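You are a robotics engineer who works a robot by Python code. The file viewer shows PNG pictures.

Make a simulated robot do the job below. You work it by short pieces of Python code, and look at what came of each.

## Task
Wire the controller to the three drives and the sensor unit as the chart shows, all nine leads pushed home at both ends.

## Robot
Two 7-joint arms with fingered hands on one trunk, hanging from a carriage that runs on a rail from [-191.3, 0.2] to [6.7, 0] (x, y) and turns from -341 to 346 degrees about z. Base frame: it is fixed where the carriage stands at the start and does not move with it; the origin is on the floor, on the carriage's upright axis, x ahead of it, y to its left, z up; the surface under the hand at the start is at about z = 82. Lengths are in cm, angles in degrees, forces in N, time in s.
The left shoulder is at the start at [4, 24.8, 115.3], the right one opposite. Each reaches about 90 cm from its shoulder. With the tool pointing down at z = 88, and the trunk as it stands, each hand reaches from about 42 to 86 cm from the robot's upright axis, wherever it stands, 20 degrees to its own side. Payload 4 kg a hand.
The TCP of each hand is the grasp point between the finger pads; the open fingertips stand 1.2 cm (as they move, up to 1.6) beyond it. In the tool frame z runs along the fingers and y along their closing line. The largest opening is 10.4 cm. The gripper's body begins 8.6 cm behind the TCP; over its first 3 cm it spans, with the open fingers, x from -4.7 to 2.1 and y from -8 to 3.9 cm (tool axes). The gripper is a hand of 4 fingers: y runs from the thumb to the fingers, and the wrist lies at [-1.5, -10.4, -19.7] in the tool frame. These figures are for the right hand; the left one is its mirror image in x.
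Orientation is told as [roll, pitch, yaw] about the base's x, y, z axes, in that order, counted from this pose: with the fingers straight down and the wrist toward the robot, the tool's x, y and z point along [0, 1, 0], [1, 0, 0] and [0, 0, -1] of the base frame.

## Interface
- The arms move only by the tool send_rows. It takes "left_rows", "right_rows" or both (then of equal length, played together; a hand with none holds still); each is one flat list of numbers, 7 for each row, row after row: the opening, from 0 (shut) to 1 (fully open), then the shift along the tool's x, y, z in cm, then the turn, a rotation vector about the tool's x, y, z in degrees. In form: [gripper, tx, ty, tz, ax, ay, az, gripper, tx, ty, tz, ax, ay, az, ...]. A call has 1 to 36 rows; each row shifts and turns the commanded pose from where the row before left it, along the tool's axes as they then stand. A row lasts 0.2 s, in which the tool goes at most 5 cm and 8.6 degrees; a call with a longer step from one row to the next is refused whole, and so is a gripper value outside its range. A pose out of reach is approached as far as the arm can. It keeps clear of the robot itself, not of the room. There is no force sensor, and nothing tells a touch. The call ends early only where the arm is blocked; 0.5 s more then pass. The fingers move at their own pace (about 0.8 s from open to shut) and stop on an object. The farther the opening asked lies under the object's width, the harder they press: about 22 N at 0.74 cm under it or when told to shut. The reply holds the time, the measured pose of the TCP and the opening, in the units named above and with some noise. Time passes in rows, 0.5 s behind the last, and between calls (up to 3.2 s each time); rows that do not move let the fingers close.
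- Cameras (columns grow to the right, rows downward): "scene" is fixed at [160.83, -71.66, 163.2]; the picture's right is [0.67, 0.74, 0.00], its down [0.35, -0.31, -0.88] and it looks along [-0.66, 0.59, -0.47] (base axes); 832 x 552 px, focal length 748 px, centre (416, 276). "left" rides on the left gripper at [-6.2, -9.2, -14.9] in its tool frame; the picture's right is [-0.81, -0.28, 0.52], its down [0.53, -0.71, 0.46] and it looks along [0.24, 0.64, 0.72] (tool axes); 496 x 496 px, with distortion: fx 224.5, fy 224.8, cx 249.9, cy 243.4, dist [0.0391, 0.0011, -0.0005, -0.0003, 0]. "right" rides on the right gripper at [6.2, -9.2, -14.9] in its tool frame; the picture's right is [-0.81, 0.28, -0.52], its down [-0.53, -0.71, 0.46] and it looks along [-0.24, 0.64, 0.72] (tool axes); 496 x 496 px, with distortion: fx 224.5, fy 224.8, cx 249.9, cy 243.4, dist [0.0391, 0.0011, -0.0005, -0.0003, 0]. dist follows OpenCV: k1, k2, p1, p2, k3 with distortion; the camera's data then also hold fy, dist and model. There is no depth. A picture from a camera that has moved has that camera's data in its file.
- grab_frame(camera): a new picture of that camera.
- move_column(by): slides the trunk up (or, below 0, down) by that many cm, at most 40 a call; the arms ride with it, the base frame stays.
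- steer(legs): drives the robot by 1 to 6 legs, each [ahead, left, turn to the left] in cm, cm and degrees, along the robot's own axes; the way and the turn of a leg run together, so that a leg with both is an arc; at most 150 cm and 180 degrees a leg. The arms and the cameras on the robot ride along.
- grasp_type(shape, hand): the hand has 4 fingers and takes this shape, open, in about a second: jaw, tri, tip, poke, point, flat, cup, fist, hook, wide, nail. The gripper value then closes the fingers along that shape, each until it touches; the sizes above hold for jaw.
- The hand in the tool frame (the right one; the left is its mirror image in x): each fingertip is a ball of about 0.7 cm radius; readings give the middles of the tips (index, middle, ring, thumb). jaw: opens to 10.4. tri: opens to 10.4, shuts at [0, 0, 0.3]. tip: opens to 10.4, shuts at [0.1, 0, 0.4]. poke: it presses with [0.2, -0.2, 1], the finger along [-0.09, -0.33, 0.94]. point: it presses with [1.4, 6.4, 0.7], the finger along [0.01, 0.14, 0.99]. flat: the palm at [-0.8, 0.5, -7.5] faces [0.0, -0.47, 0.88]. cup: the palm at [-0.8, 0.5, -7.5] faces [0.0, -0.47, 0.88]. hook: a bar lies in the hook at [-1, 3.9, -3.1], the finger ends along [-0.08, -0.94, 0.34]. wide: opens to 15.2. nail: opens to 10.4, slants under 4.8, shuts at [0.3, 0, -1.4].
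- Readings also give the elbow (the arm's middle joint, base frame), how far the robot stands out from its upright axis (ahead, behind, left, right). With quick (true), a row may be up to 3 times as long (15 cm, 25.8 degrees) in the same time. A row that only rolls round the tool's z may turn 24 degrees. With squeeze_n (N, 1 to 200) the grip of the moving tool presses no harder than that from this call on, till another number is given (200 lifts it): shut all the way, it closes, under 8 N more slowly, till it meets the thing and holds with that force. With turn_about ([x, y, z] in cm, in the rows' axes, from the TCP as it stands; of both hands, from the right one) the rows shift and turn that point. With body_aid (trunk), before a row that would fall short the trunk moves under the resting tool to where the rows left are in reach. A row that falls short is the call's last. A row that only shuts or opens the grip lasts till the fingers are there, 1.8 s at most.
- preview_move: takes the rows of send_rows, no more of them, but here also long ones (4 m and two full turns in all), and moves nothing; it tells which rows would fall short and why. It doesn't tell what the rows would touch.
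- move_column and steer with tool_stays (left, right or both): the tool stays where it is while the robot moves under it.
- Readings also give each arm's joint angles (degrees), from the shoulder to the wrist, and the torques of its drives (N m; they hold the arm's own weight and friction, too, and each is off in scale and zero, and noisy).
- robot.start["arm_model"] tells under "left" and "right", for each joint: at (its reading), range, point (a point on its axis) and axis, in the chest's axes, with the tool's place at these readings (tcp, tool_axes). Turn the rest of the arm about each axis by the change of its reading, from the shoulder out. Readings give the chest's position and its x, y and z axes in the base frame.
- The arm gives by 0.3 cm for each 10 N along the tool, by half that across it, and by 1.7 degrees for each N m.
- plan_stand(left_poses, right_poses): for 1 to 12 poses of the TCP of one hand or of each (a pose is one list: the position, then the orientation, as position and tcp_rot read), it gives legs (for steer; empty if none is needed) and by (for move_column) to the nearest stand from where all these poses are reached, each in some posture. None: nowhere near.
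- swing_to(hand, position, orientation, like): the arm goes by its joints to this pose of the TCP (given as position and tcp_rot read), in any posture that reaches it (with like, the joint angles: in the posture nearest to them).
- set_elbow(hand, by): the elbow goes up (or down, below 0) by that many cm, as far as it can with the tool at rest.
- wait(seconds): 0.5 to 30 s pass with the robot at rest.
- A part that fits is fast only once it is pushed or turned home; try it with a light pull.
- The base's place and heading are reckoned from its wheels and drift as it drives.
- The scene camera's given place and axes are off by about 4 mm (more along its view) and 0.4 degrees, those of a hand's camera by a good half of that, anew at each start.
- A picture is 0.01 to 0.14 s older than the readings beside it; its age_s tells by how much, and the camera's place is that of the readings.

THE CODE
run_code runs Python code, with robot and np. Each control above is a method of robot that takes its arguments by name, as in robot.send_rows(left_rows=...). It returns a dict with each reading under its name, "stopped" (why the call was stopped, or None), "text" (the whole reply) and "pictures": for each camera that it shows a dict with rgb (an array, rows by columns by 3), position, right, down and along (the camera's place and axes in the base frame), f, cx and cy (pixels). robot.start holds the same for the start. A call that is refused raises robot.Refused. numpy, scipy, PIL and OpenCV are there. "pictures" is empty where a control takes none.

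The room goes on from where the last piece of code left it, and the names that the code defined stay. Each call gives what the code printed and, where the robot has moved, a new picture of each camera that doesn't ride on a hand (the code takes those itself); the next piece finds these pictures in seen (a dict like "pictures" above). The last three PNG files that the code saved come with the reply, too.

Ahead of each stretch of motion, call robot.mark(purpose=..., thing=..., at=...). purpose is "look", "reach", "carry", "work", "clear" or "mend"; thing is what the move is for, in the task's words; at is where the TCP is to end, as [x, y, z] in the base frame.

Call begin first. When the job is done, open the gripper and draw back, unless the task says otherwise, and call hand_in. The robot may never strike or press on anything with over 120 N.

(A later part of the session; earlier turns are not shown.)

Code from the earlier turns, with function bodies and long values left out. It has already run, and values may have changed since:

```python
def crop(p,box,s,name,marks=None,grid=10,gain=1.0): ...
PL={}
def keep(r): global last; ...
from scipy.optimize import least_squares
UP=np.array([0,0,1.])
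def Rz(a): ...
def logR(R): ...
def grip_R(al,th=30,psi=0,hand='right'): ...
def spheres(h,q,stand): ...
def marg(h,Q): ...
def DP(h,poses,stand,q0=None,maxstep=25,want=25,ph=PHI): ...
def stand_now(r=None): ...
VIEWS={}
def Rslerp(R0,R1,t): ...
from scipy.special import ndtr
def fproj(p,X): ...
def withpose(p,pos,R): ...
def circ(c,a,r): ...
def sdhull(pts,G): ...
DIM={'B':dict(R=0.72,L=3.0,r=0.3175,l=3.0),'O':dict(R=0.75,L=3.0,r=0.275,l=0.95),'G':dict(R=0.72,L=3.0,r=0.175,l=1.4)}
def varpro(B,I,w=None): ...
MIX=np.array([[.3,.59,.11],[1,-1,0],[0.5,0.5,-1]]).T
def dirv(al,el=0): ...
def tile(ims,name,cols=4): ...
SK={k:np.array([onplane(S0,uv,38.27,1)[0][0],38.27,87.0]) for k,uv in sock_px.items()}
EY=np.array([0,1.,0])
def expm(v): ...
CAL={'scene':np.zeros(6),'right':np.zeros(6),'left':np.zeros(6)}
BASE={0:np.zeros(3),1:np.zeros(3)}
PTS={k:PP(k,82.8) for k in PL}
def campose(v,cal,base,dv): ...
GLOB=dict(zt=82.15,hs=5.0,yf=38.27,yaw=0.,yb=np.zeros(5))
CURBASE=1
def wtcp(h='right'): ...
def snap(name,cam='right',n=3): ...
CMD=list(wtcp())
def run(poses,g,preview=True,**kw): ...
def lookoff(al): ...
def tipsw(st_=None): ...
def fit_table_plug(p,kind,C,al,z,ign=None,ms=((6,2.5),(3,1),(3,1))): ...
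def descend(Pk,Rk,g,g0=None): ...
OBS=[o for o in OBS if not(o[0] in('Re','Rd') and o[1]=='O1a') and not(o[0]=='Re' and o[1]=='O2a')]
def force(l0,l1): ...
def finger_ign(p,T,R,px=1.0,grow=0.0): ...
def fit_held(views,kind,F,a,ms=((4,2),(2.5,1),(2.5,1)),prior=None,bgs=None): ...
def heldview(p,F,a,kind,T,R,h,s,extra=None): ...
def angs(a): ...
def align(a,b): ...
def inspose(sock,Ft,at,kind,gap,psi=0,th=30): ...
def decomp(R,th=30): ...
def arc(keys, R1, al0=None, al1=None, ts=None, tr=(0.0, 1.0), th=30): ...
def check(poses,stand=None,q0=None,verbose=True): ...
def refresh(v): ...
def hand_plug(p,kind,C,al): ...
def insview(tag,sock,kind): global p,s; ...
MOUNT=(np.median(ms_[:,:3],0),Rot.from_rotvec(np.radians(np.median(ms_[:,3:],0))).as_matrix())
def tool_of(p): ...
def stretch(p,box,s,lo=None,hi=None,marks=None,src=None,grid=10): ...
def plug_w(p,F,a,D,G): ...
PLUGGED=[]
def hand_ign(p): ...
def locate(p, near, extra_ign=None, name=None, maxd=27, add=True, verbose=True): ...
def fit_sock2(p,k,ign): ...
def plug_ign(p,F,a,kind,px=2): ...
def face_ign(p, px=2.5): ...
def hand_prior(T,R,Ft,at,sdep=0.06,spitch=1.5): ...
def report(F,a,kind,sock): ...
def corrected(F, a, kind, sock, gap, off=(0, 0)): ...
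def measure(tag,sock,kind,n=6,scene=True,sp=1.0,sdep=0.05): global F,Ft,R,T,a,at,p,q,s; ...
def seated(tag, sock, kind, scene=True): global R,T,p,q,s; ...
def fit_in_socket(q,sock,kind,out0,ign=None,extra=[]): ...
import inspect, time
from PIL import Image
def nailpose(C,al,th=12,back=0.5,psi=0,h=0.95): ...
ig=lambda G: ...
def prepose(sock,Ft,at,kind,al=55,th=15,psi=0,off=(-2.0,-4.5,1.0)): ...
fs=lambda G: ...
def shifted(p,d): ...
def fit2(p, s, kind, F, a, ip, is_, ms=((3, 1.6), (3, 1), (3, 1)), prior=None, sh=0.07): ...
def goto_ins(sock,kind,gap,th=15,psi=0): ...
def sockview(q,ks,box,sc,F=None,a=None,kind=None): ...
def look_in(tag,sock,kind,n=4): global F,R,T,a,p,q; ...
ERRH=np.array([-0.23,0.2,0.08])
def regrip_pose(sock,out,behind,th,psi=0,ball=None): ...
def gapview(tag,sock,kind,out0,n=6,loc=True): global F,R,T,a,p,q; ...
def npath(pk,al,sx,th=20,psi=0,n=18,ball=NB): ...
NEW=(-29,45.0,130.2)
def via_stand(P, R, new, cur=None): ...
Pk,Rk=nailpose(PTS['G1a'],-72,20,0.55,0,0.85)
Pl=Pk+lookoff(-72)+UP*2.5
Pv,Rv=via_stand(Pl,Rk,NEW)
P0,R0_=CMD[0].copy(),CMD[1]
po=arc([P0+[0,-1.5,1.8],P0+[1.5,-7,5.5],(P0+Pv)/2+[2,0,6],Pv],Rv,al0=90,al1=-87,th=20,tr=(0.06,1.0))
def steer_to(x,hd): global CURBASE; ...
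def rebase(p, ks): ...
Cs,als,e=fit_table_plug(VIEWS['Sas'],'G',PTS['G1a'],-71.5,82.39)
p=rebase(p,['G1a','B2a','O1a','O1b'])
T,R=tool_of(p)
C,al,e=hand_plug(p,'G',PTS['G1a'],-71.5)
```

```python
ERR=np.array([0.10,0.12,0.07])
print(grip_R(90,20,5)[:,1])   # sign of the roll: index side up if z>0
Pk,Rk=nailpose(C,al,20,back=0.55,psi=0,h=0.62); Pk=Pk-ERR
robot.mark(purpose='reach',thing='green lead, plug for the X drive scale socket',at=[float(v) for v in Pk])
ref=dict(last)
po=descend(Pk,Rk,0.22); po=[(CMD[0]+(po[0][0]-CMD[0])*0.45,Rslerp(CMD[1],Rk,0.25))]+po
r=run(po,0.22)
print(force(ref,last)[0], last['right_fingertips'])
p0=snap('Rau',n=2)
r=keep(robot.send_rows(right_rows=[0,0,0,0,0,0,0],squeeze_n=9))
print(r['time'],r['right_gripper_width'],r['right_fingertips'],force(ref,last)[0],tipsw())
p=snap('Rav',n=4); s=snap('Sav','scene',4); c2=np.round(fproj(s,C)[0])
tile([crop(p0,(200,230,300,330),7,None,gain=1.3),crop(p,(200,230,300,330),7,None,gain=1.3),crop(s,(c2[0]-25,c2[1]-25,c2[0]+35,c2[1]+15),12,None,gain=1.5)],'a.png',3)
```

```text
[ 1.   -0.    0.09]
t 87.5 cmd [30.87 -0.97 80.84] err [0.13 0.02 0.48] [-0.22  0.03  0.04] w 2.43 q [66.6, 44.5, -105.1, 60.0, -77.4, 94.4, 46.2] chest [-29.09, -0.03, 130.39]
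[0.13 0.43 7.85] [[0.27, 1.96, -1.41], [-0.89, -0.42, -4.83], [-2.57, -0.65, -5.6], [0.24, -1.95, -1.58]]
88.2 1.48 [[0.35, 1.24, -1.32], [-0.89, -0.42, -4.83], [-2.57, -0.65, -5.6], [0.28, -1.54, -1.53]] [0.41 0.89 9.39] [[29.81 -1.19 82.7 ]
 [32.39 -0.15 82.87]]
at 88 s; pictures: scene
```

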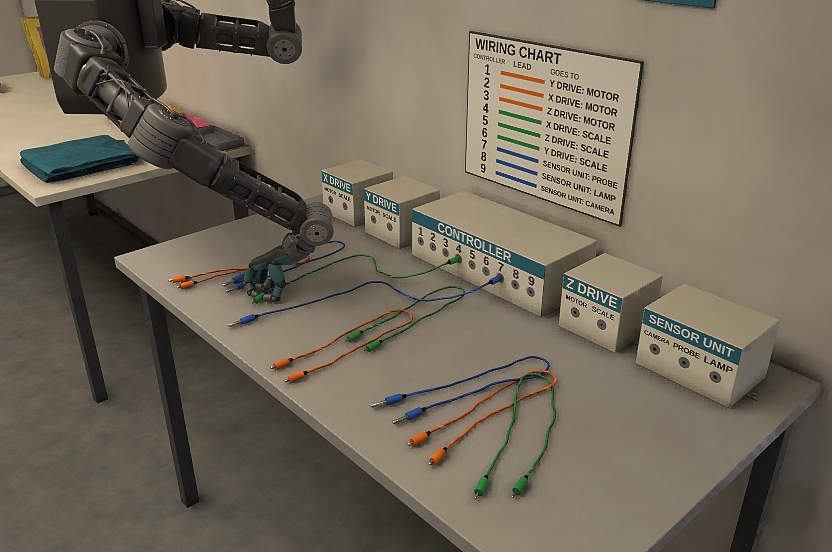

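```python
p=snap('Rav',n=4); print(p['read'].get('right_fingertips'),p['read'].get('right_gripper_width'),p['read'].get('time'))
tile([crop(p0,(200,230,300,330),7,None,gain=1.3),crop(p,(200,230,300,330),7,None,gain=1.3),crop(s,(c2[0]-25,c2[1]-25,c2[0]+35,c2[1]+15),12,None,gain=1.5)],'b.png',3)
```

```text
None None None
at 88 s; pictures: none, as the robot has not moved
```

```python
tile([crop(p0,(200,230,300,330),6,None,gain=1.3),crop(p,(200,230,300,330),6,None,gain=1.3),crop(s,(c2[0]-25,c2[1]-25,c2[0]+35,c2[1]+15),10,None,gain=1.5)],'b.png',3)
```

```text
at 88 s; pictures: b.png
```

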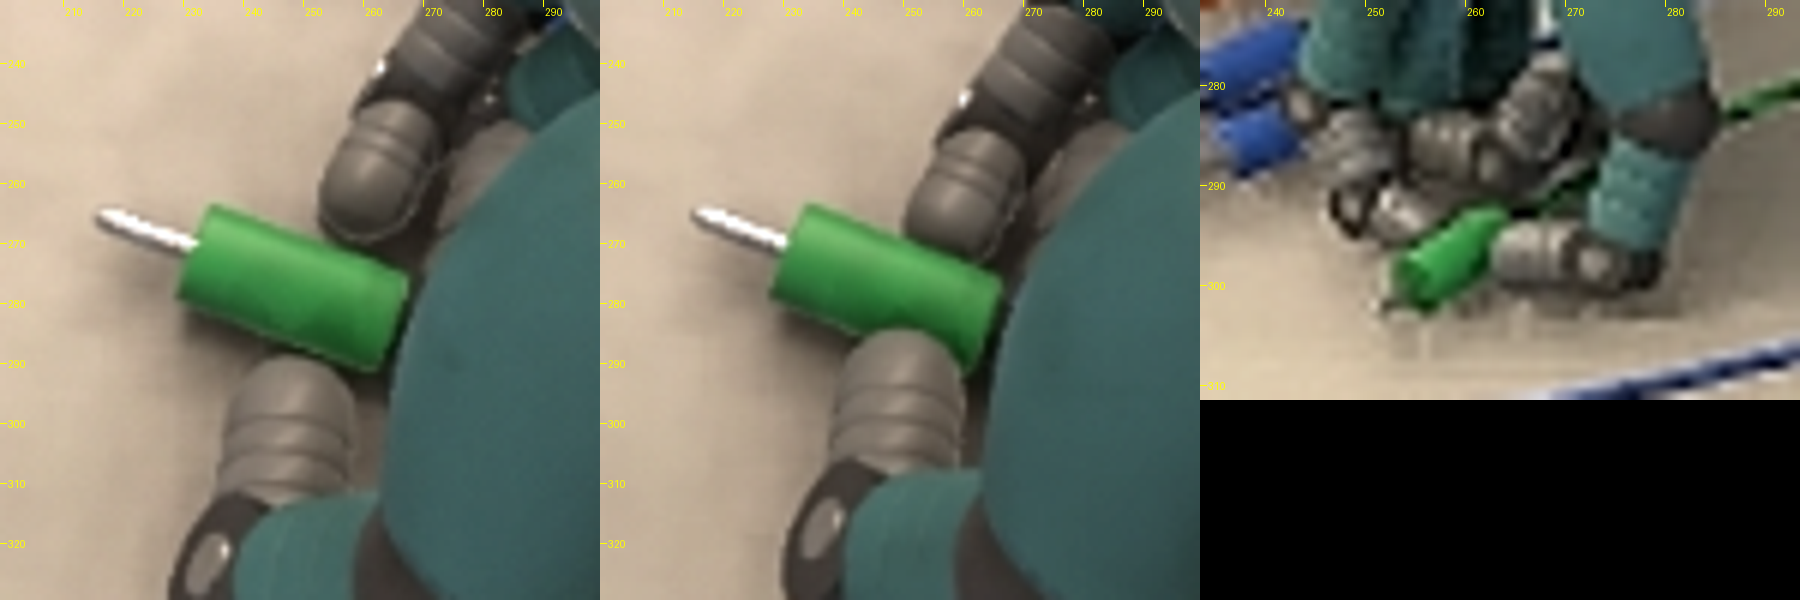

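```python
r=keep(robot.send_rows(right_rows=[0,0,0,0,0,0,0],squeeze_n=16)); print(r['time'],r['right_gripper_width'],r['right_fingertips'],force(ref,last)[0])
ph=snap('Raw',n=4); Th,Rh=tool_of(ph)
Ch,alh,e=fit_table_plug(ph,'G',C,al,GLOB['zt']+0.685,finger_ign(ph,Th,Rh)); Ft,at=Rh.T@(Ch+dirv(alh)*1.375-Th),Rh.T@dirv(alh); print('table',Ft,at,e)
robot.mark(purpose='carry',thing='green lead, plug to the X drive scale socket',at=[10.2,35.5,85.6])
P0,R0_=CMD[0].copy(),CMD[1]
r=run([(P0+UP*d,R0_) for d in (0.5,1.3,2.3,3.8)],0)
print(last['right_fingertips'])
p=snap('Rax',n=4); s=snap('Sax','scene',8); T,R=tool_of(p)
def blocked(X,q,stand,cam=None):
    cam=s['position'] if cam is None else cam; S=spheres('right',q,stand)[:10]; v=(cam-X)/np.linalg.norm(cam-X)
    t=np.maximum((S[:,:3]-X)@v,0); return (np.linalg.norm(S[:,:3]-X-t[:,None]*v,axis=1)-S[:,3]).min()
fi=finger_ign(p,T,R,1.0,-0.05); fs=finger_ign(s,T,R,0.3,0)
F,a,d,e=fit2(p,s,'G',T+R@Ft,R@at,fi,fs,prior=hand_prior(T,R,Ft,at,0.2,3)); q=shifted(p,d); T=T+d; Ft,at=R.T@(F-T),R.T@a; print(Ft,at,d,e,angs(a),T-CMD[0])
tile([heldview(q,F,a,'G',T,R,50,8),heldview(s,F,a,'G',T,R,20,20)],'a.png',2)
```

```text
88.9 1.08 [[0.48, 1.02, -1.52], [-0.9, -0.37, -5.21], [-2.41, -0.63, -5.97], [0.34, -1.32, -1.67]] [0.42 1.84 6.01]
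table [ 1.99 -0.06 -0.5 ] [ 0.94 -0.06  0.34] 4.494182018044291
t 90.1 cmd [30.87 -0.97 84.64] err [-0.05 -0.12  0.16] [-0.19 -0.07 -0.06] w 0.92 q [69.9, 48.6, -104.4, 66.9, -77.4, 97.0, 49.3] chest [-29.13, -0.03, 130.37]
[[0.42, 1.2, -1.38], [-0.8, -0.2, -5.9], [-2.61, -0.47, -6.64], [0.27, -1.36, -1.59]]
[ 1.94  0.01 -0.29] [ 0.94 -0.03  0.35] [0.02 0.23 0.02] 4.769672940808758 [-69.08   0.09] [0.01 0.2  0.14]
at 90 s; pictures: scene, a.png
```

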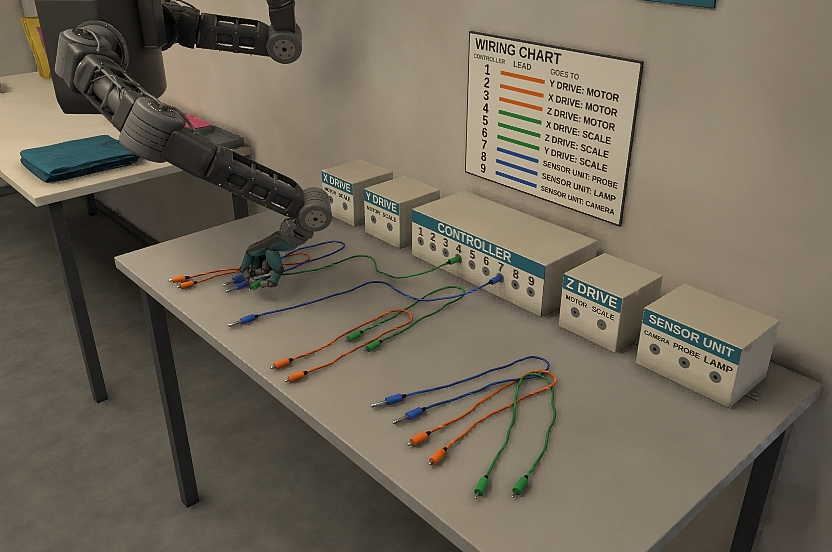

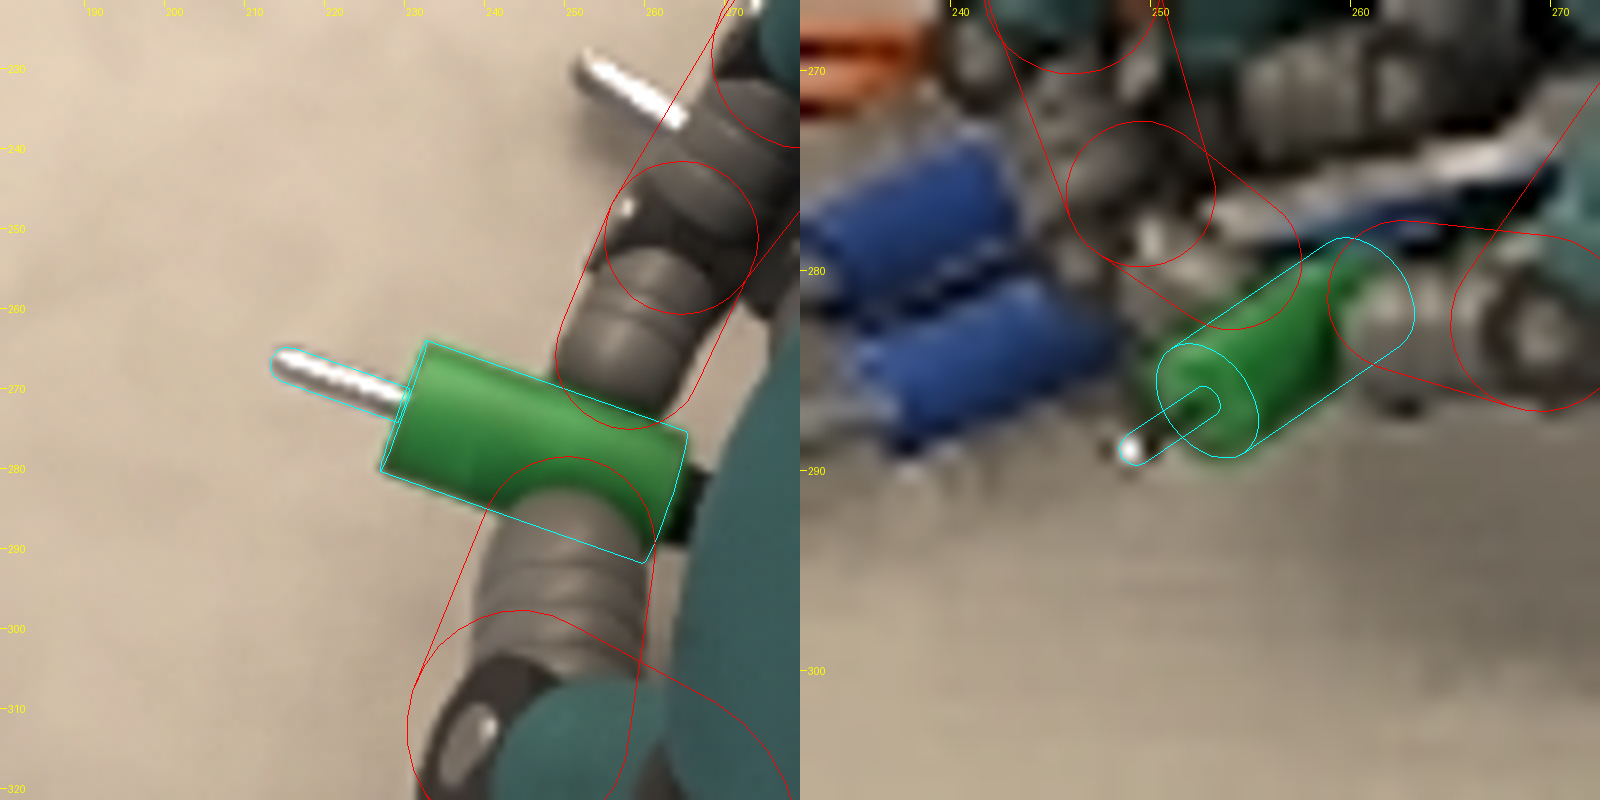

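```python
Pp,Rp=prepose('Xs',Ft,at,'G',al=55,th=20); Pi,Ri=inspose('Xs',Ft,at,'G',1.2,0,20)
po=arc([CMD[0]+[-0.5,5,6.5],np.array([26,17,95.]),np.array([14,27,92.]),Pp],Rp,al0=-70,al1=55,th=20,tr=(0.0,0.9))
c,Q=check(po); print('scene view clear by',blocked(Pp+Rp@Ft,Q[-1],stand_now()))
ims=[]
for n,v in VIEWS.items():
    if v['cam']=='scene': continue
    X=np.array([17.5,12.5,82.]); z=((X-v['position'])@v['R'])[2]
    if z<5: continue
    uv=fproj(v,X)[0]; dist=np.linalg.norm(X-v['position'])
    if 20<uv[0]<476 and 20<uv[1]<476 and dist<60:
        hid=hand_ign(v)(uv[None])[0] if v['cam']=='right' else None
        print(n,uv.round(),round(dist),hid)
        if not hid:
            h=int(6.5*224/dist); ims.append(crop(v,(uv[0]-h,uv[1]-h,uv[0]+h,uv[1]+h),int(600/2/h),None,gain=1.4))
s6=snap('Say','scene',24); uv=fproj(s6,np.array([17.5,12.5,82.]))[0]; ims.append(crop(s6,(uv[0]-25,uv[1]-20,uv[0]+25,uv[1]+20),12,None,gain=1.4))
tile(ims[-9:],'a.png',3)
```

```text
n 18 cost 531 margin 16 clear arm/hand/trunk [ 8.91  4.78 13.43] other arm 19.3 end q [  82.    1. -123.   88. -118.   94.    6.]
scene view clear by 16.731748427216658
Rb [429. 242.] 56 True
Rc [390. 242.] 51 True
Rd [403. 192.] 44 True
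Re [439. 185.] 42 True
Rf [439. 185.] 42 True
Rg [439. 185.] 42 True
Rh [440. 184.] 42 True
Ri [440. 184.] 42 True
Rj [416. 206.] 44 True
Rad [357. 241.] 33 True
Rae [390. 242.] 32 True
Raf [392. 241.] 32 True
Rag [391. 240.] 32 True
Rah [391. 239.] 32 True
Rai [369. 260.] 34 True
Rat [361. 275.] 33 True
Rau [432. 275.] 30 True
Rav [431. 275.] 30 True
Raw [435. 275.] 30 True
Rax [408. 291.] 31 True
at 90 s; pictures: a.png
```

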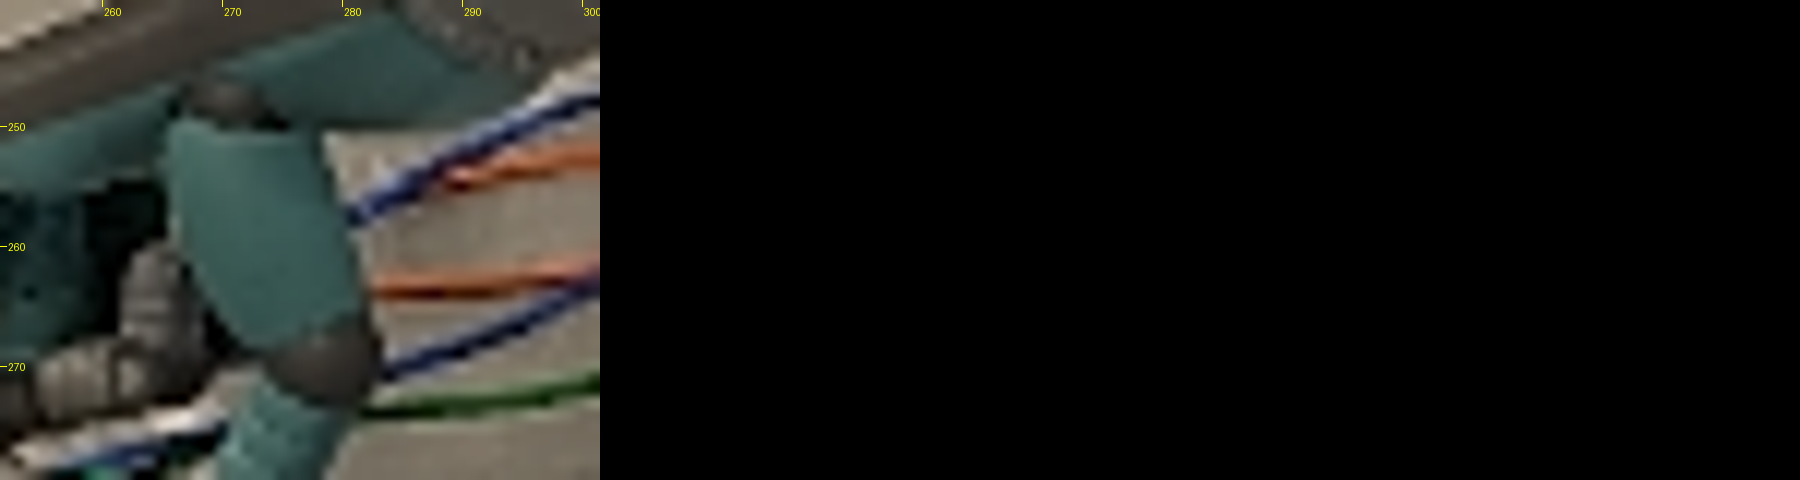

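```python
def cam_at(P,R_):
    c=CAL['right']; R0_=R_@MOUNT[1]; return withpose(p,P+R_@MOUNT[0]+R0_@c[:3],R0_@expm(np.radians(c[3:])))
Xc=np.array([[18.5,10,82.1],[16.4,14.5,82.1],[22.3,17,82.1]])
for i,(P_,R_) in enumerate(po+[(Pi,Ri)]):
    v=cam_at(P_,R_); uv=fproj(v,Xc); print(i,P_.round(0),uv.round().astype(int).tolist(),hand_ign(v)(uv),np.linalg.norm(Xc[0]-v['position']).round())
```

```text
0 [31. -0. 86.] [[376, 293], [419, 308], [433, 369]] [ True  True  True] 30.0
1 [31.  1. 89.] [[358, 310], [400, 330], [401, 390]] [ True  True  True] 31.0
2 [30.  3. 91.] [[343, 321], [382, 346], [371, 401]] [ True  True  True] 32.0
3 [30.  5. 92.] [[329, 325], [365, 354], [344, 404]] [ True  True False] 32.0
4 [30.  8. 93.] [[315, 323], [346, 355], [316, 396]] [ True  True False] 33.0
5 [29. 11. 94.] [[302, 317], [328, 351], [291, 382]] [ True False False] 33.0
6 [28. 13. 95.] [[293, 309], [313, 343], [272, 365]] [ True False False] 34.0
7 [27. 16. 95.] [[288, 301], [303, 335], [259, 347]] [ True  True  True] 35.0
8 [25. 18. 95.] [[286, 293], [297, 327], [251, 331]] [ True  True  True] 35.0
9 [23. 20. 95.] [[285, 285], [290, 317], [245, 314]] [ True  True  True] 35.0
10 [21. 22. 94.] [[285, 275], [286, 305], [241, 296]] [ True  True  True] 36.0
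11 [19. 24. 94.] [[287, 264], [284, 292], [241, 277]] [ True  True False] 36.0
12 [16. 25. 93.] [[293, 254], [286, 279], [246, 260]] [ True  True False] 37.0
13 [14. 27. 92.] [[303, 246], [292, 267], [255, 245]] [ True  True  True] 37.0
14 [12. 28. 91.] [[316, 240], [302, 258], [269, 233]] [ True  True  True] 38.0
15 [10. 30. 90.] [[333, 234], [317, 249], [285, 222]] [ True  True  True] 39.0
16 [ 8. 31. 88.] [[339, 215], [323, 228], [292, 202]] [ True  True  True] 39.0
17 [ 6. 32. 87.] [[342, 204], [326, 216], [294, 192]] [ True  True  True] 40.0
18 [10. 34. 86.] [[462, 311], [427, 314], [396, 264]] [ True  True  True] 37.0
at 90 s; pictures: none, as the robot has not moved
```

```python
r=run(po,0,squeeze_n=200)
print(last['right_fingertips'])
def side_fit(tag,kind,sdep=0.25,sp=3,grow=0.0):
    global p,s,q,T,R,F,a,Ft,at,ERRH
    p=snap('R'+tag,n=6); s=snap('S'+tag,'scene',12); T,R=tool_of(p); T0=T.copy()
    fi=finger_ign(p,T,R,1.0,-0.05); fs=finger_ign(s,T,R,0.2,grow)
    F,a,e=fit_held([(p,fi)],kind,T+R@Ft,R@at,ms=((5,2),(3,1)),prior=hand_prior(T,R,Ft,at,0.04,0.7)); Ft,at=R.T@(F-T),R.T@a; print('hand only',Ft,at,'%.1f'%e)
    best=None; v=(F-p['position'])/np.linalg.norm(F-p['position'])
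    for dd in (-0.25,0,0.25):
        o=fit2(p,s,kind,F+v*dd,a,fi,fs,prior=hand_prior(T,R,Ft,at,sdep,sp)); print('  ',R.T@(o[0]-o[2]-T),R.T@o[1],o[2],'%.2f'%o[3])
        if best is None or o[3]<best[3]: best=o
    F,a,d,e=best; q=shifted(p,d); T=T+d; Ft,at=R.T@(F-T),R.T@a; ERRH=T-CMD[0]; print('Ft',Ft,'at',at,'angles',angs(a),'T-CMD',ERRH)
    c=np.round(fproj(s,F)[0]); tile([heldview(q,F,a,kind,T,R,45,7),heldview(s,F,a,kind,T,R,15,21),stretch(s,(c[0]-15,c[1]-15,c[0]+15,c[1]+15),21,grid=5)],'a.png',3)
side_fit('az','G',grow=-0.1)
```

```text
t 94.1 cmd [ 6.32 31.78 86.79] err [-0.04 -0.01  0.  ] [-0.18 -0.24 -0.04] w 0.79 q [81.8, 0.2, -123.1, 87.5, -118.2, 93.8, 5.6] chest [-29.06, 0.01, 130.64]
[[0.42, 1.01, -1.16], [-0.8, -0.2, -5.9], [-2.61, -0.47, -6.64], [0.23, -1.29, -1.52]]
hand only [ 1.97 -0.05 -0.28] [ 0.94 -0.03  0.34] 3.8
   [ 2.01 -0.1  -0.35] [ 0.95 -0.05  0.3 ] [0.03 0.09 0.19] 4.06
   [ 2.   -0.07 -0.31] [ 0.95 -0.05  0.31] [0.09 0.15 0.02] 4.00
   [ 1.99 -0.06 -0.3 ] [ 0.95 -0.04  0.32] [0.04 0.08 0.03] 4.04
Ft [ 2.   -0.07 -0.31] at [ 0.95 -0.05  0.31] angles [56.32  2.24] T-CMD [0.09 0.15 0.06]
at 94 s; pictures: scene, a.png
```

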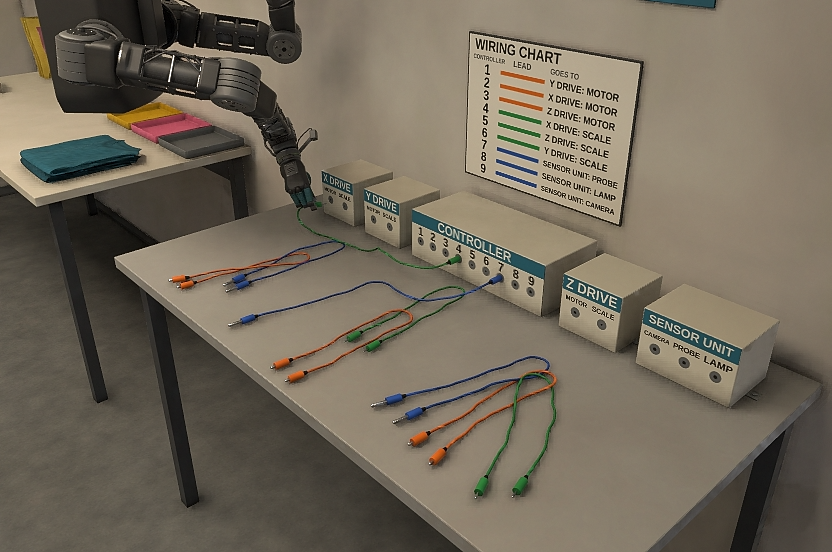

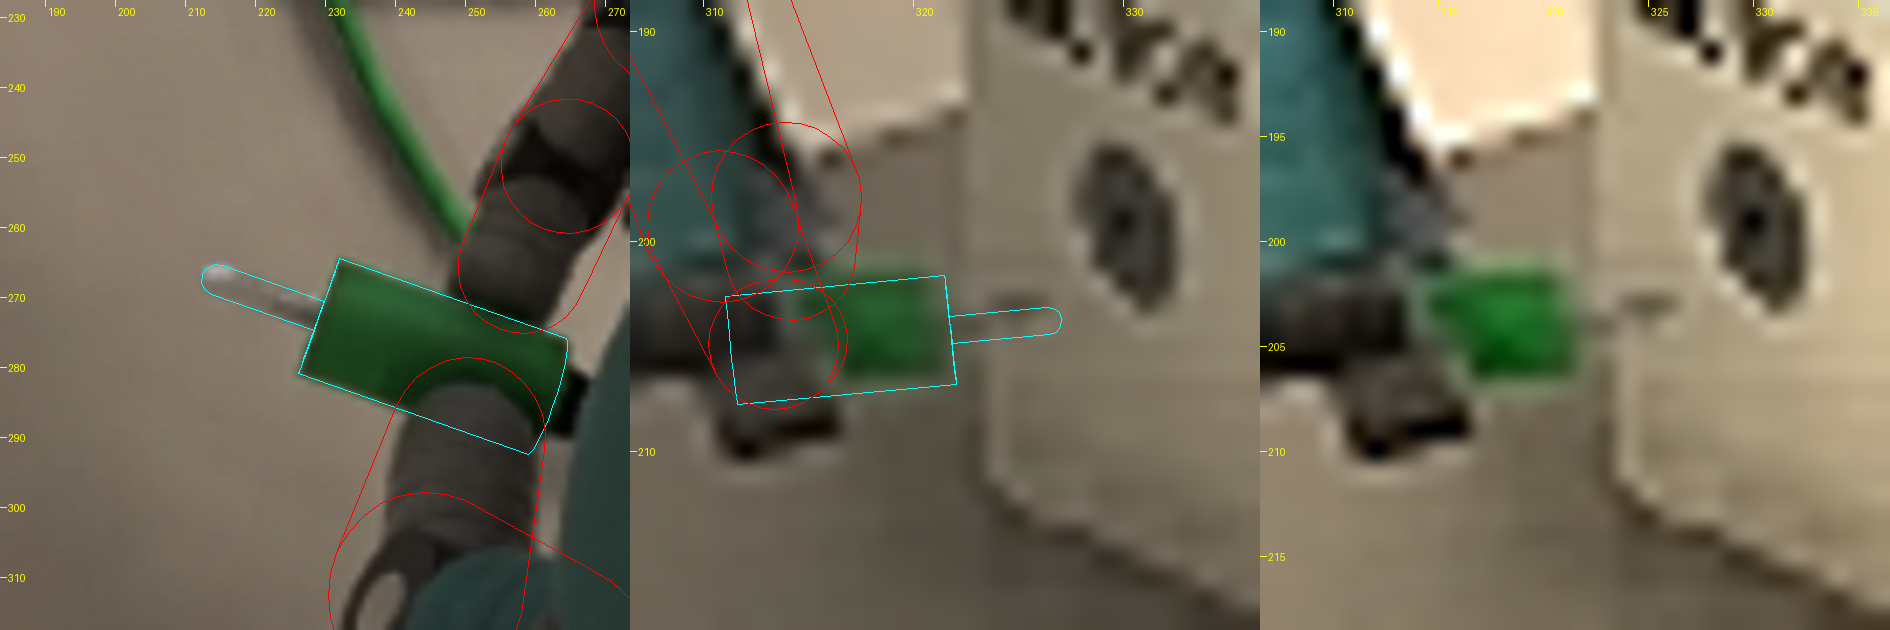

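```python
def scene_shift(s,F,a,kind,keep_len=0.95,verbose=True):
    # 2-D offset (px) of the front part of the plug's body from where F, a put it
    D=DIM[kind]; hull=fproj(s,np.vstack([circ(F,a,D['R']),circ(F-a*D['L'],a,D['R'])])); e=fproj(s,[F,F-a*keep_len]); d=e[0]-e[1]; L=np.linalg.norm(d); d/=L; n=np.array([-d[1],d[0]])
    sh=np.zeros(2); out={}
    for it in range(3):
        c=e[0]+sh; X,Y=np.meshgrid(np.arange(int(c[0])-12,int(c[0])+13),np.arange(int(c[1])-12,int(c[1])+13)); G=np.c_[X.ravel(),Y.ravel()].astype(float)
        k=(sdhull(hull+sh,G)<2.2)&((G-c)@d>-L); G=G[k]; I=s['flt'][G[:,1].astype(int),G[:,0].astype(int)]@MIX; gn=(G-G.mean(0))/G.std(0); tb=((G-c)@n)/3
        def f(x,ch):
            sd=sdhull(hull+x,G); r=[]
            if 'y' in ch: cv=ndtr(-sd/0.4); r.append(varpro(np.c_[1-cv,gn*(1-cv)[:,None],cv,cv*tb,cv*tb**2],I[:,:1]).ravel())
            if 'c' in ch: cv=ndtr(-sd/0.85); r.append(varpro(np.c_[1-cv,cv],I[:,1:]).ravel())
            return np.concatenate(r)
        for ch in ('c','y','yc'): out[ch]=least_squares(f,sh,args=(ch,),diff_step=None,x_scale=1,loss='soft_l1',f_scale=8).x
        sh=out['yc']
    if verbose: print({k:v.round(2) for k,v in out.items()},'front at',(e[0]+sh).round(2))
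    return e[0]+sh
uvS=scene_shift(s,F,a,'G')
v=VIEWS['Saj']; print('check on the first green plug'); scene_shift(v,np.array([50.2,33.06,87.46]),dirv(52.6,1),'G')
SIDE=dict(uv=uvS,cmd=(CMD[0].copy(),CMD[1].copy()),p=p,s=s)
# depth of the plug along the hand camera's ray for the hand's place as read
T0,R0_=tool_of(p); ray_=(F-d*0-q['position']); ray_/=np.linalg.norm(ray_)
r=least_squares(lambda x:np.r_[(fproj(s,T0+R@Ft+ray_*x[0]+x[1:])[0]-uvS)/0.15,x[1:]/0.1,x[0]/0.2],np.zeros(4)); print(r.x,R.T@(R@Ft+ray_*r.x[0]))
```

```text
{'c': array([-0.8 , -0.48]), 'y': array([-0.75, -0.52]), 'yc': array([-0.77, -0.5 ])} front at [321.   203.72]
check on the first green plug
{'c': array([-0.09,  0.05]), 'y': array([-0.06, -0.27]), 'yc': array([-0.06, -0.02])} front at [431.47 258.77]
[-0.13 -0.02 -0.01  0.03] [ 2.03 -0.14 -0.41]
at 94 s; pictures: none, as the robot has not moved
```

```python
Ft=R.T@(R@Ft+ray_*r.x[0]); ERRH=T0-CMD[0]+r.x[1:]; SIDE['Ft']=Ft.copy()
Pi,Ri=goto_ins('Xs','G',1.2,th=20)
po=arc([(CMD[0]+Pi)/2+[0.6,-0.5,0],Pi],Ri,al0=55,al1=90,th=20); check(po)
r=run(po,0); print(last['right_fingertips'])
def at_socket(tag,sock,kind,n=6,maxd=20,side=True):
    global p,q,T,R,F,a,Ft,at,ERRH
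    p=snap('R'+tag,n=n); T,R=tool_of(p); print('as read',T-CMD[0])
    q=locate(p,sock,plug_ign(p,T+R@Ft,R@at,kind,2),'R'+tag,maxd=maxd); T,R=tool_of(q); ERRH=T-CMD[0]; print('located',ERRH,np.degrees(logR(R@CMD[1].T)))
    if side and SIDE:
        # carry the located pose back to the side view and take the plug's depth from there
        Rs=R@CMD[1].T@SIDE['cmd'][1]; Ts=SIDE['cmd'][0]+ERRH; v=SIDE['Ft']-R.T@(q['position']-T); v/=np.linalg.norm(v)
        rr=least_squares(lambda x:np.r_[(fproj(SIDE['s'],Ts+Rs@(SIDE['Ft']+v*x[0])+x[1:])[0]-SIDE['uv'])/0.15,x[1:]/0.06,x[0]/0.2],np.zeros(4)); print('depth from the side view',rr.x)
        Ft=SIDE['Ft']+v*rr.x[0]
    fi=finger_ign(q,T,R,1.0,-0.05); gi=face_ign(q,1.5); ig=lambda G: fi(G)|gi(G)
    F,a,e=fit_held([(q,ig)],kind,T+R@Ft,R@at,ms=((4,2),(3,1),(3,1)),prior=hand_prior(T,R,Ft,at,0.03,0.8)); print('was',Ft,at); Ft,at=R.T@(F-T),R.T@a; print('now',Ft,at,'%.1f'%e); d=report(F,a,kind,sock)
    c=np.round(fproj(q,F)[0]); box=(c[0]-45,c[1]-35,c[0]+40,c[1]+35); near=[k for k in SK if abs(SK[k][0]-SK[sock][0])<8]
    tile([sockview(q,near,box,11,F,a,kind),crop(q,(60,120,380,420),3,None,gain=1.2,marks=np.array([fproj(q,SK[k])[0] for k in SK if abs(SK[k][0]-SK[sock][0])<maxd]),grid=50)],'a.png',2); return d
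at_socket('ba','Xs','G')
```

```text
n 6 cost 97 margin 22 clear arm/hand/trunk [ 8.92  4.1  13.61] other arm 20.2 end q [  82.   12. -125.   94. -140.   77.  -22.]
t 95.9 cmd [10.23 34.39 85.64] err [ 0.04 -0.02  0.09] [-0.19 -0.14  0.28] w 0.79 q [82.3, 11.9, -123.9, 94.3, -139.9, 77.8, -22.6] chest [-29.01, 0.11, 130.42]
[[0.31, 0.97, -1.38], [-0.8, -0.2, -5.9], [-2.61, -0.47, -6.64], [0.46, -1.25, -1.49]]
as read [-0.02  0.08  0.08]
located on ['Xm', 'Xs', 'Ym', 'Ys'] shift [ 0.17 -0.04  0.08  0.   -0.08  0.29] sd [0.01 0.01 0.03] res 3.9
located [0.15 0.03 0.16] [-0.11 -0.16  0.38]
depth from the side view [ 0.03 -0.05 -0.07 -0.01]
was [ 2.02 -0.12 -0.39] [ 0.95 -0.05  0.31]
now [ 2.05  0.01 -0.34] [0.95 0.03 0.32] 2.5
tip-socket [ 0.41 -1.13  0.01] yaw -4.2 pitch -0.6
at 96 s; pictures: scene, a.png
```

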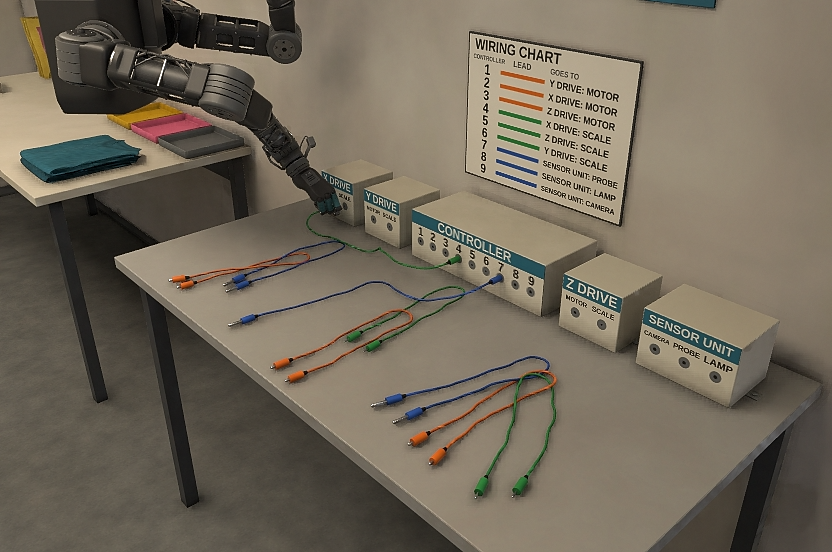

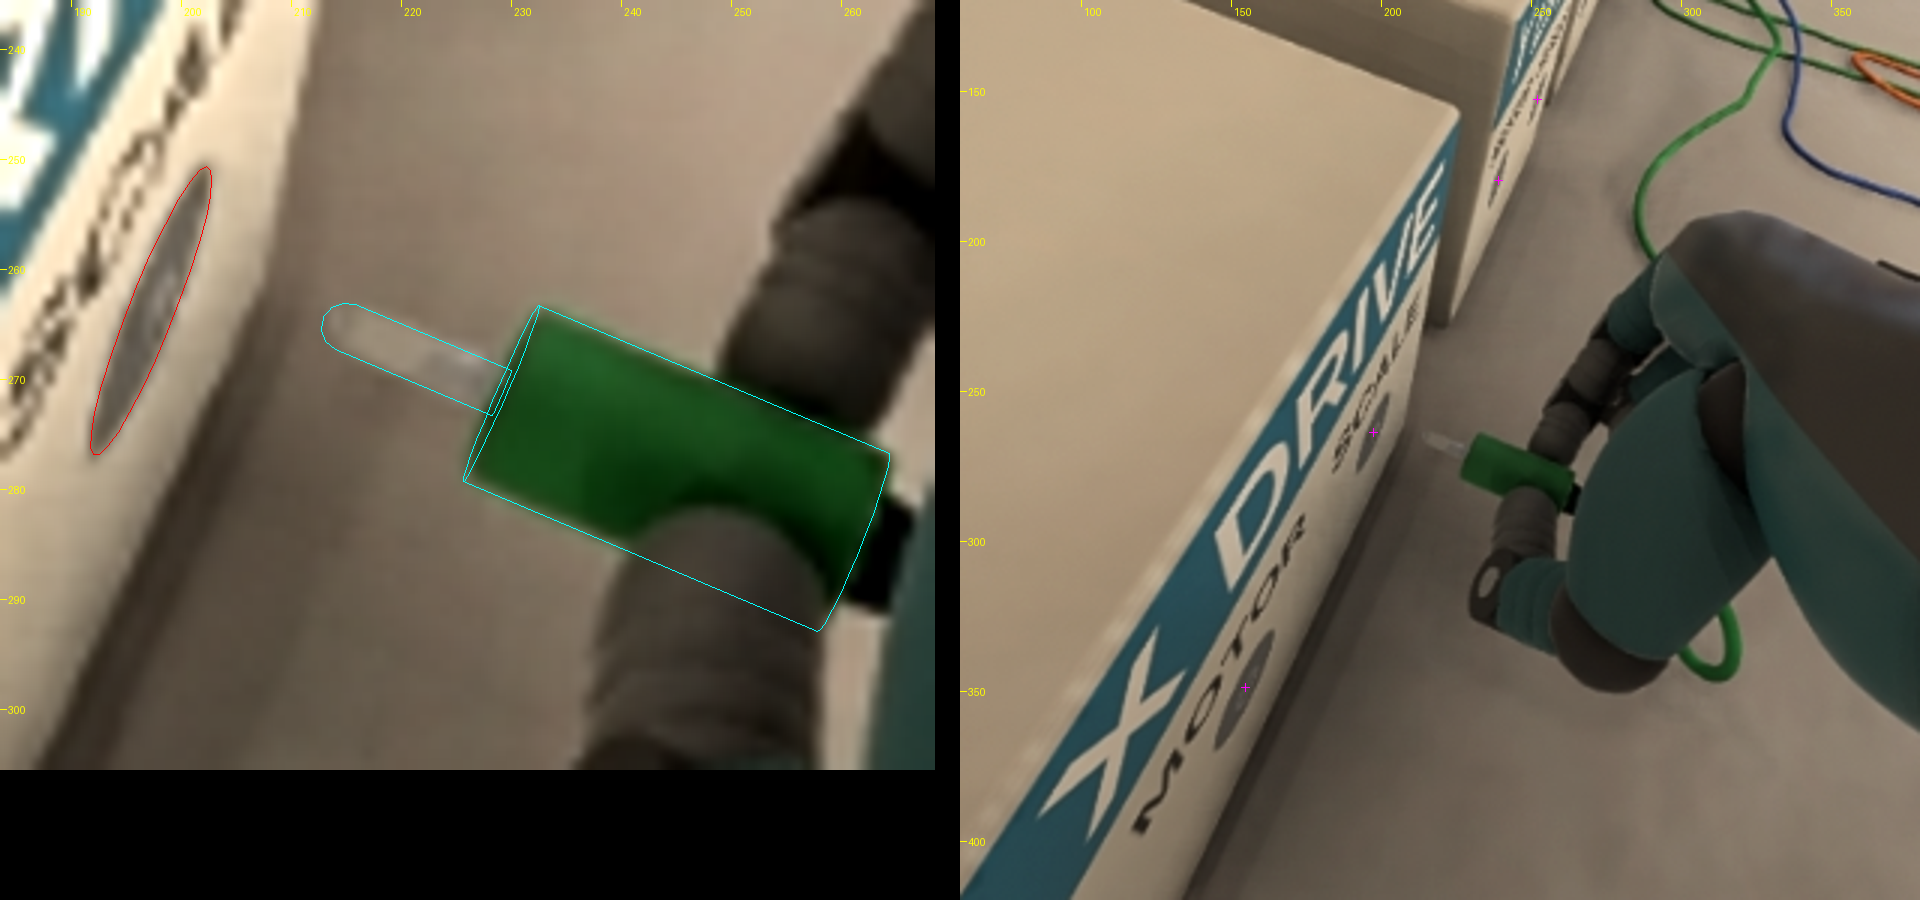

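```python
def locate(p,near,extra_ign=None,name=None,maxd=27,add=True,verbose=True):
    # pose of the hand camera from the free sockets in view
    obs=[]; hi=hand_ign(p)
    ign=hi if extra_ign is None else (lambda G: hi(G)|extra_ign(G))
    for k in SK:
        if k in PLUGGED or abs(SK[k][0]-SK[near][0])>maxd: continue
        if ((SK[k]-p['position'])@p['R'])[2]<4 or SK[k][1]-p['position'][1]<0.6: continue
        ring=fproj(p,circ(SK[k],EY,1.1))
        if ring.min()<2 or ring.max()>493 or ign(ring).mean()>0.35: continue
        if any(np.linalg.norm(np.cross(SK[j]-EY*t-p['position'],(SK[k]-p['position'])/np.linalg.norm(SK[k]-p['position'])))<1.2 for j in PLUGGED for t in(0.3,1.5,2.7)): continue
        try: x,e=fit_sock2(p,k,ign)
        except Exception: continue
        if e<12: obs.append((k,x))
    pos,R=p['position'],p['R']; T0=tool_of(p)[0]
    if not obs: print('no socket in view'); return p
    def cam(d): Rd=expm(np.radians(d[3:])); return withpose(p,T0+Rd@(pos-T0)+d[:3],Rd@R)
    drop=[]
    while True:
        X=np.array([SK[k] for k,_ in obs]); U=np.array([x for _,x in obs]); sg=0.1+0.012*np.abs(X[:,:1]-SK[near][0])
        r=least_squares(lambda d:np.r_[((fproj(cam(d),X)-U)/sg).ravel(),d[:3]/[0.2,0.15,0.1],d[3:5]/0.08,d[5]/0.2],np.zeros(6),loss='soft_l1',f_scale=2)
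        q=cam(r.x); res=np.abs(fproj(q,X)-U).max(1)
        if res.max()>0.8 and len(obs)>1: drop.append(obs.pop(res.argmax())[0])
        else: break
    cov=np.linalg.inv(r.jac.T@r.jac)
    if verbose: print('located on',[k for k,_ in obs],'dropped',drop,'shift',r.x,'sd',np.sqrt(np.diag(cov))[:3].round(3),'res',res.round(2))
    return q
OBS[:]=[o for o in OBS if o[0]!='Rba']
Ft,at=SIDE['Ft'].copy(),at
at_socket('bb','Xs','G')
P1,R1=corrected(F,a,'G','Xs',0.35)
r=run([((CMD[0]+P1)/2,Rslerp(CMD[1],R1,0.7)),(P1,R1)],0); print(last['right_fingertips'])
at_socket('bc','Xs','G',side=False)
```

```text
as read [-0.01  0.07  0.08]
located on ['Xm', 'Xs', 'Ym'] dropped ['Ys'] shift [ 0.16 -0.05  0.07  0.    0.01  0.18] sd [0.01 0.01 0.03] res [0.08 0.05 0.11]
located [0.15 0.02 0.15] [-0.11 -0.06  0.25]
depth from the side view [ 0.02 -0.04 -0.07 -0.01]
was [ 2.02 -0.13 -0.39] [0.95 0.03 0.32]
now [ 2.05  0.   -0.35] [0.95 0.03 0.33] 2.5
tip-socket [ 0.41 -1.15  0.01] yaw -4.5 pitch -1.1
t 97.1 cmd [10.08 35.2  85.57] err [-0.07 -0.08  0.23] [-0.08  0.04  0.13] w 0.79 q [82.8, 12.5, -124.7, 94.8, -142.4, 74.3, -24.2] chest [-29.01, 0.1, 130.42]
[[0.31, 0.97, -1.38], [-0.8, -0.2, -5.9], [-2.61, -0.47, -6.64], [0.46, -1.25, -1.49]]
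as read [ 0.   -0.04  0.06]
located on ['Xm', 'Xs', 'Ym'] dropped [] shift [0.13 0.03 0.08 0.   0.03 0.1 ] sd [0.01 0.01 0.03] res [0.12 0.09 0.27]
located [ 0.14 -0.02  0.13] [-0.04  0.03  0.25]
was [ 2.05  0.   -0.35] [0.95 0.03 0.33]
now [ 2.02 -0.09 -0.34] [ 0.94 -0.01  0.33] 2.6
tip-socket [-0.16 -0.43 -0.05] yaw 2.2 pitch -0.3
at 98 s; pictures: scene, a.png
```

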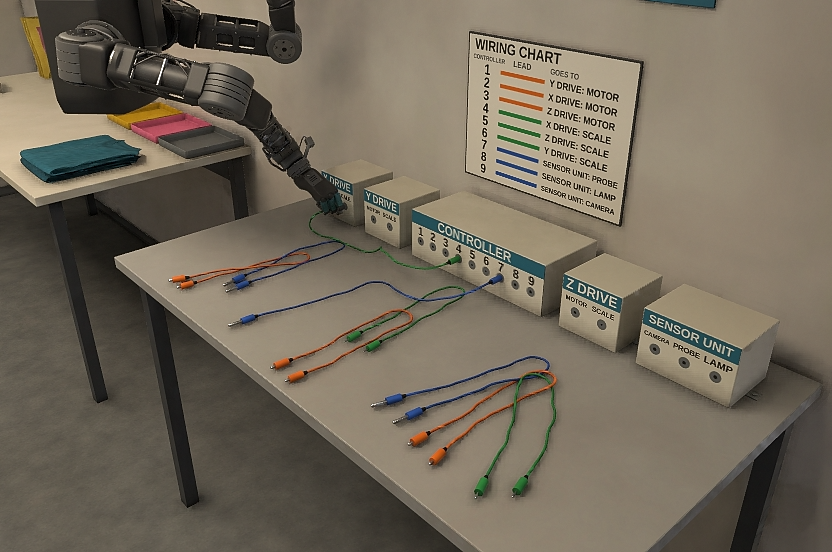

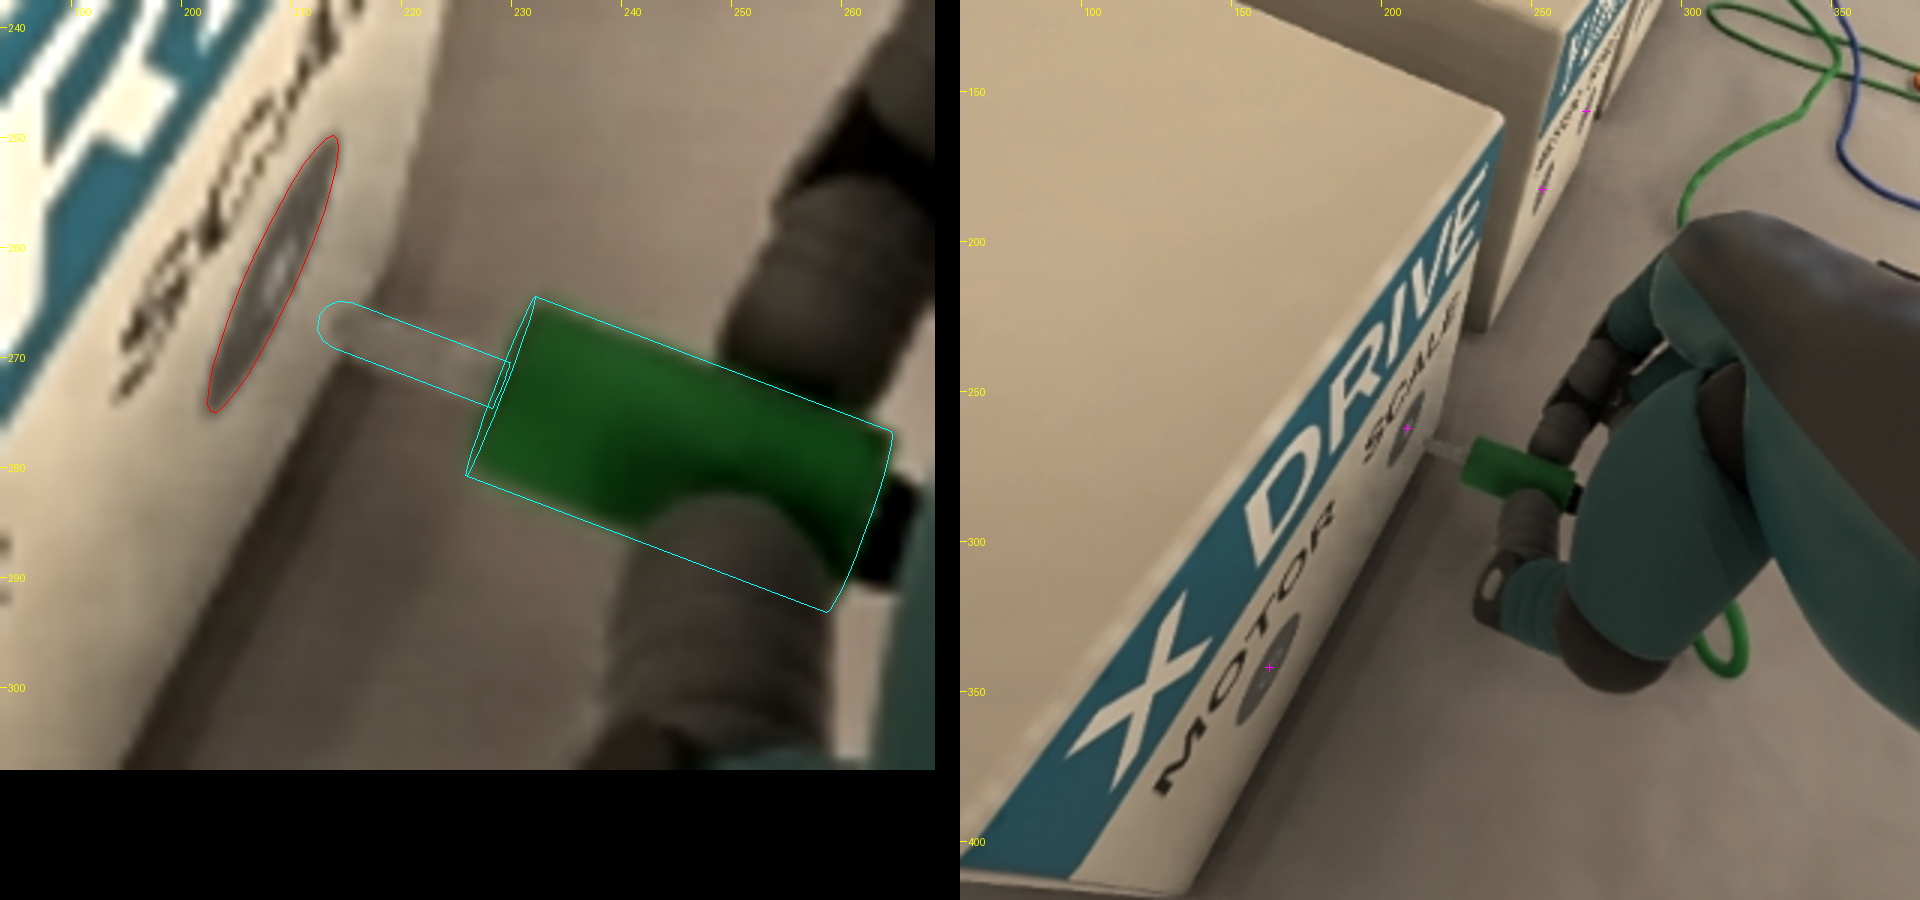

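```python
def enter(sock,kind,depth=0.6,rot=0.5):
    global ref
    tip=F+a*DIM[kind]['l']; Rc_=expm(logR(align(a,EY))*rot); g0=SK[sock][1]-tip[1]
    def pose(gap): return CMD[0]+(SK[sock]-EY*gap+Rc_@(T-tip)-T),Rc_@CMD[1]
    po=[pose(g0*0.7),pose(0.05),pose(-0.3),pose(-depth)]
    ref=dict(last); run(po,0); f=force(ref,last)[0]; print('F',f,last['right_fingertips']); return f
robot.mark(purpose='work',thing='green lead, push the plug into the X drive scale socket',at=[10.2,37.0,85.6])
at_socket('bd','Xs','G',side=False)
f=enter('Xs','G')
if f[1]>-5.5:
    P0=CMD[0].copy(); r=run([(P0+EY*d+np.array([-0.42,0,0.15])*(d/1.6)**1.3,CMD[1]) for d in (0.4,0.8,1.2,1.6)],0)
    print('F',force(ref,last)[0],last['right_fingertips'])
    gapview('be','Xs','G',0.2)
else: gapview('be','Xs','G',1.2)
```

```text
as read [ 0.   -0.05  0.05]
located on ['Xm', 'Xs', 'Ym'] dropped [] shift [0.13 0.03 0.07 0.   0.02 0.1 ] sd [0.01 0.01 0.03] res [0.1  0.07 0.19]
located [ 0.13 -0.02  0.13] [-0.04  0.02  0.25]
was [ 2.02 -0.09 -0.34] [ 0.94 -0.01  0.33]
now [ 1.99 -0.11 -0.33] [ 0.94 -0.01  0.34] 2.7
tip-socket [-0.19 -0.45 -0.09] yaw 2.7 pitch -0.8
t 98.8 cmd [10.19 36.25 85.64] err [-0.04 -0.2   0.06] [0.14 0.05 0.16] w 0.78 q [82.2, 11.1, -123.9, 92.5, -141.8, 74.5, -24.0] chest [-29.04, -0.04, 130.35]
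F [ 0.54 -1.86 -2.29] [[0.45, 1.01, -1.36], [-0.8, -0.2, -5.9], [-2.61, -0.47, -6.64], [0.27, -1.34, -1.5]]
t 100.0 cmd [ 9.77 37.85 85.79] err [ 0.18 -0.78 -0.07] [-0.06 -0.05 -0.44] w 0.74 q [81.7, 9.2, -123.1, 89.5, -140.5, 74.5, -25.1] chest [-29.1, -0.23, 130.42]
F [  4.97 -10.45  -2.85] [[0.45, 1.01, -1.36], [-0.8, -0.2, -5.9], [-2.61, -0.47, -6.64], [0.35, -1.25, -1.6]]
camera before the face 0.77 T-CMD [ 0.27 -0.72 -0.02] out, yaw, pitch [ 0.09 -1.57  0.74]
at 100 s; pictures: scene, a.png
```

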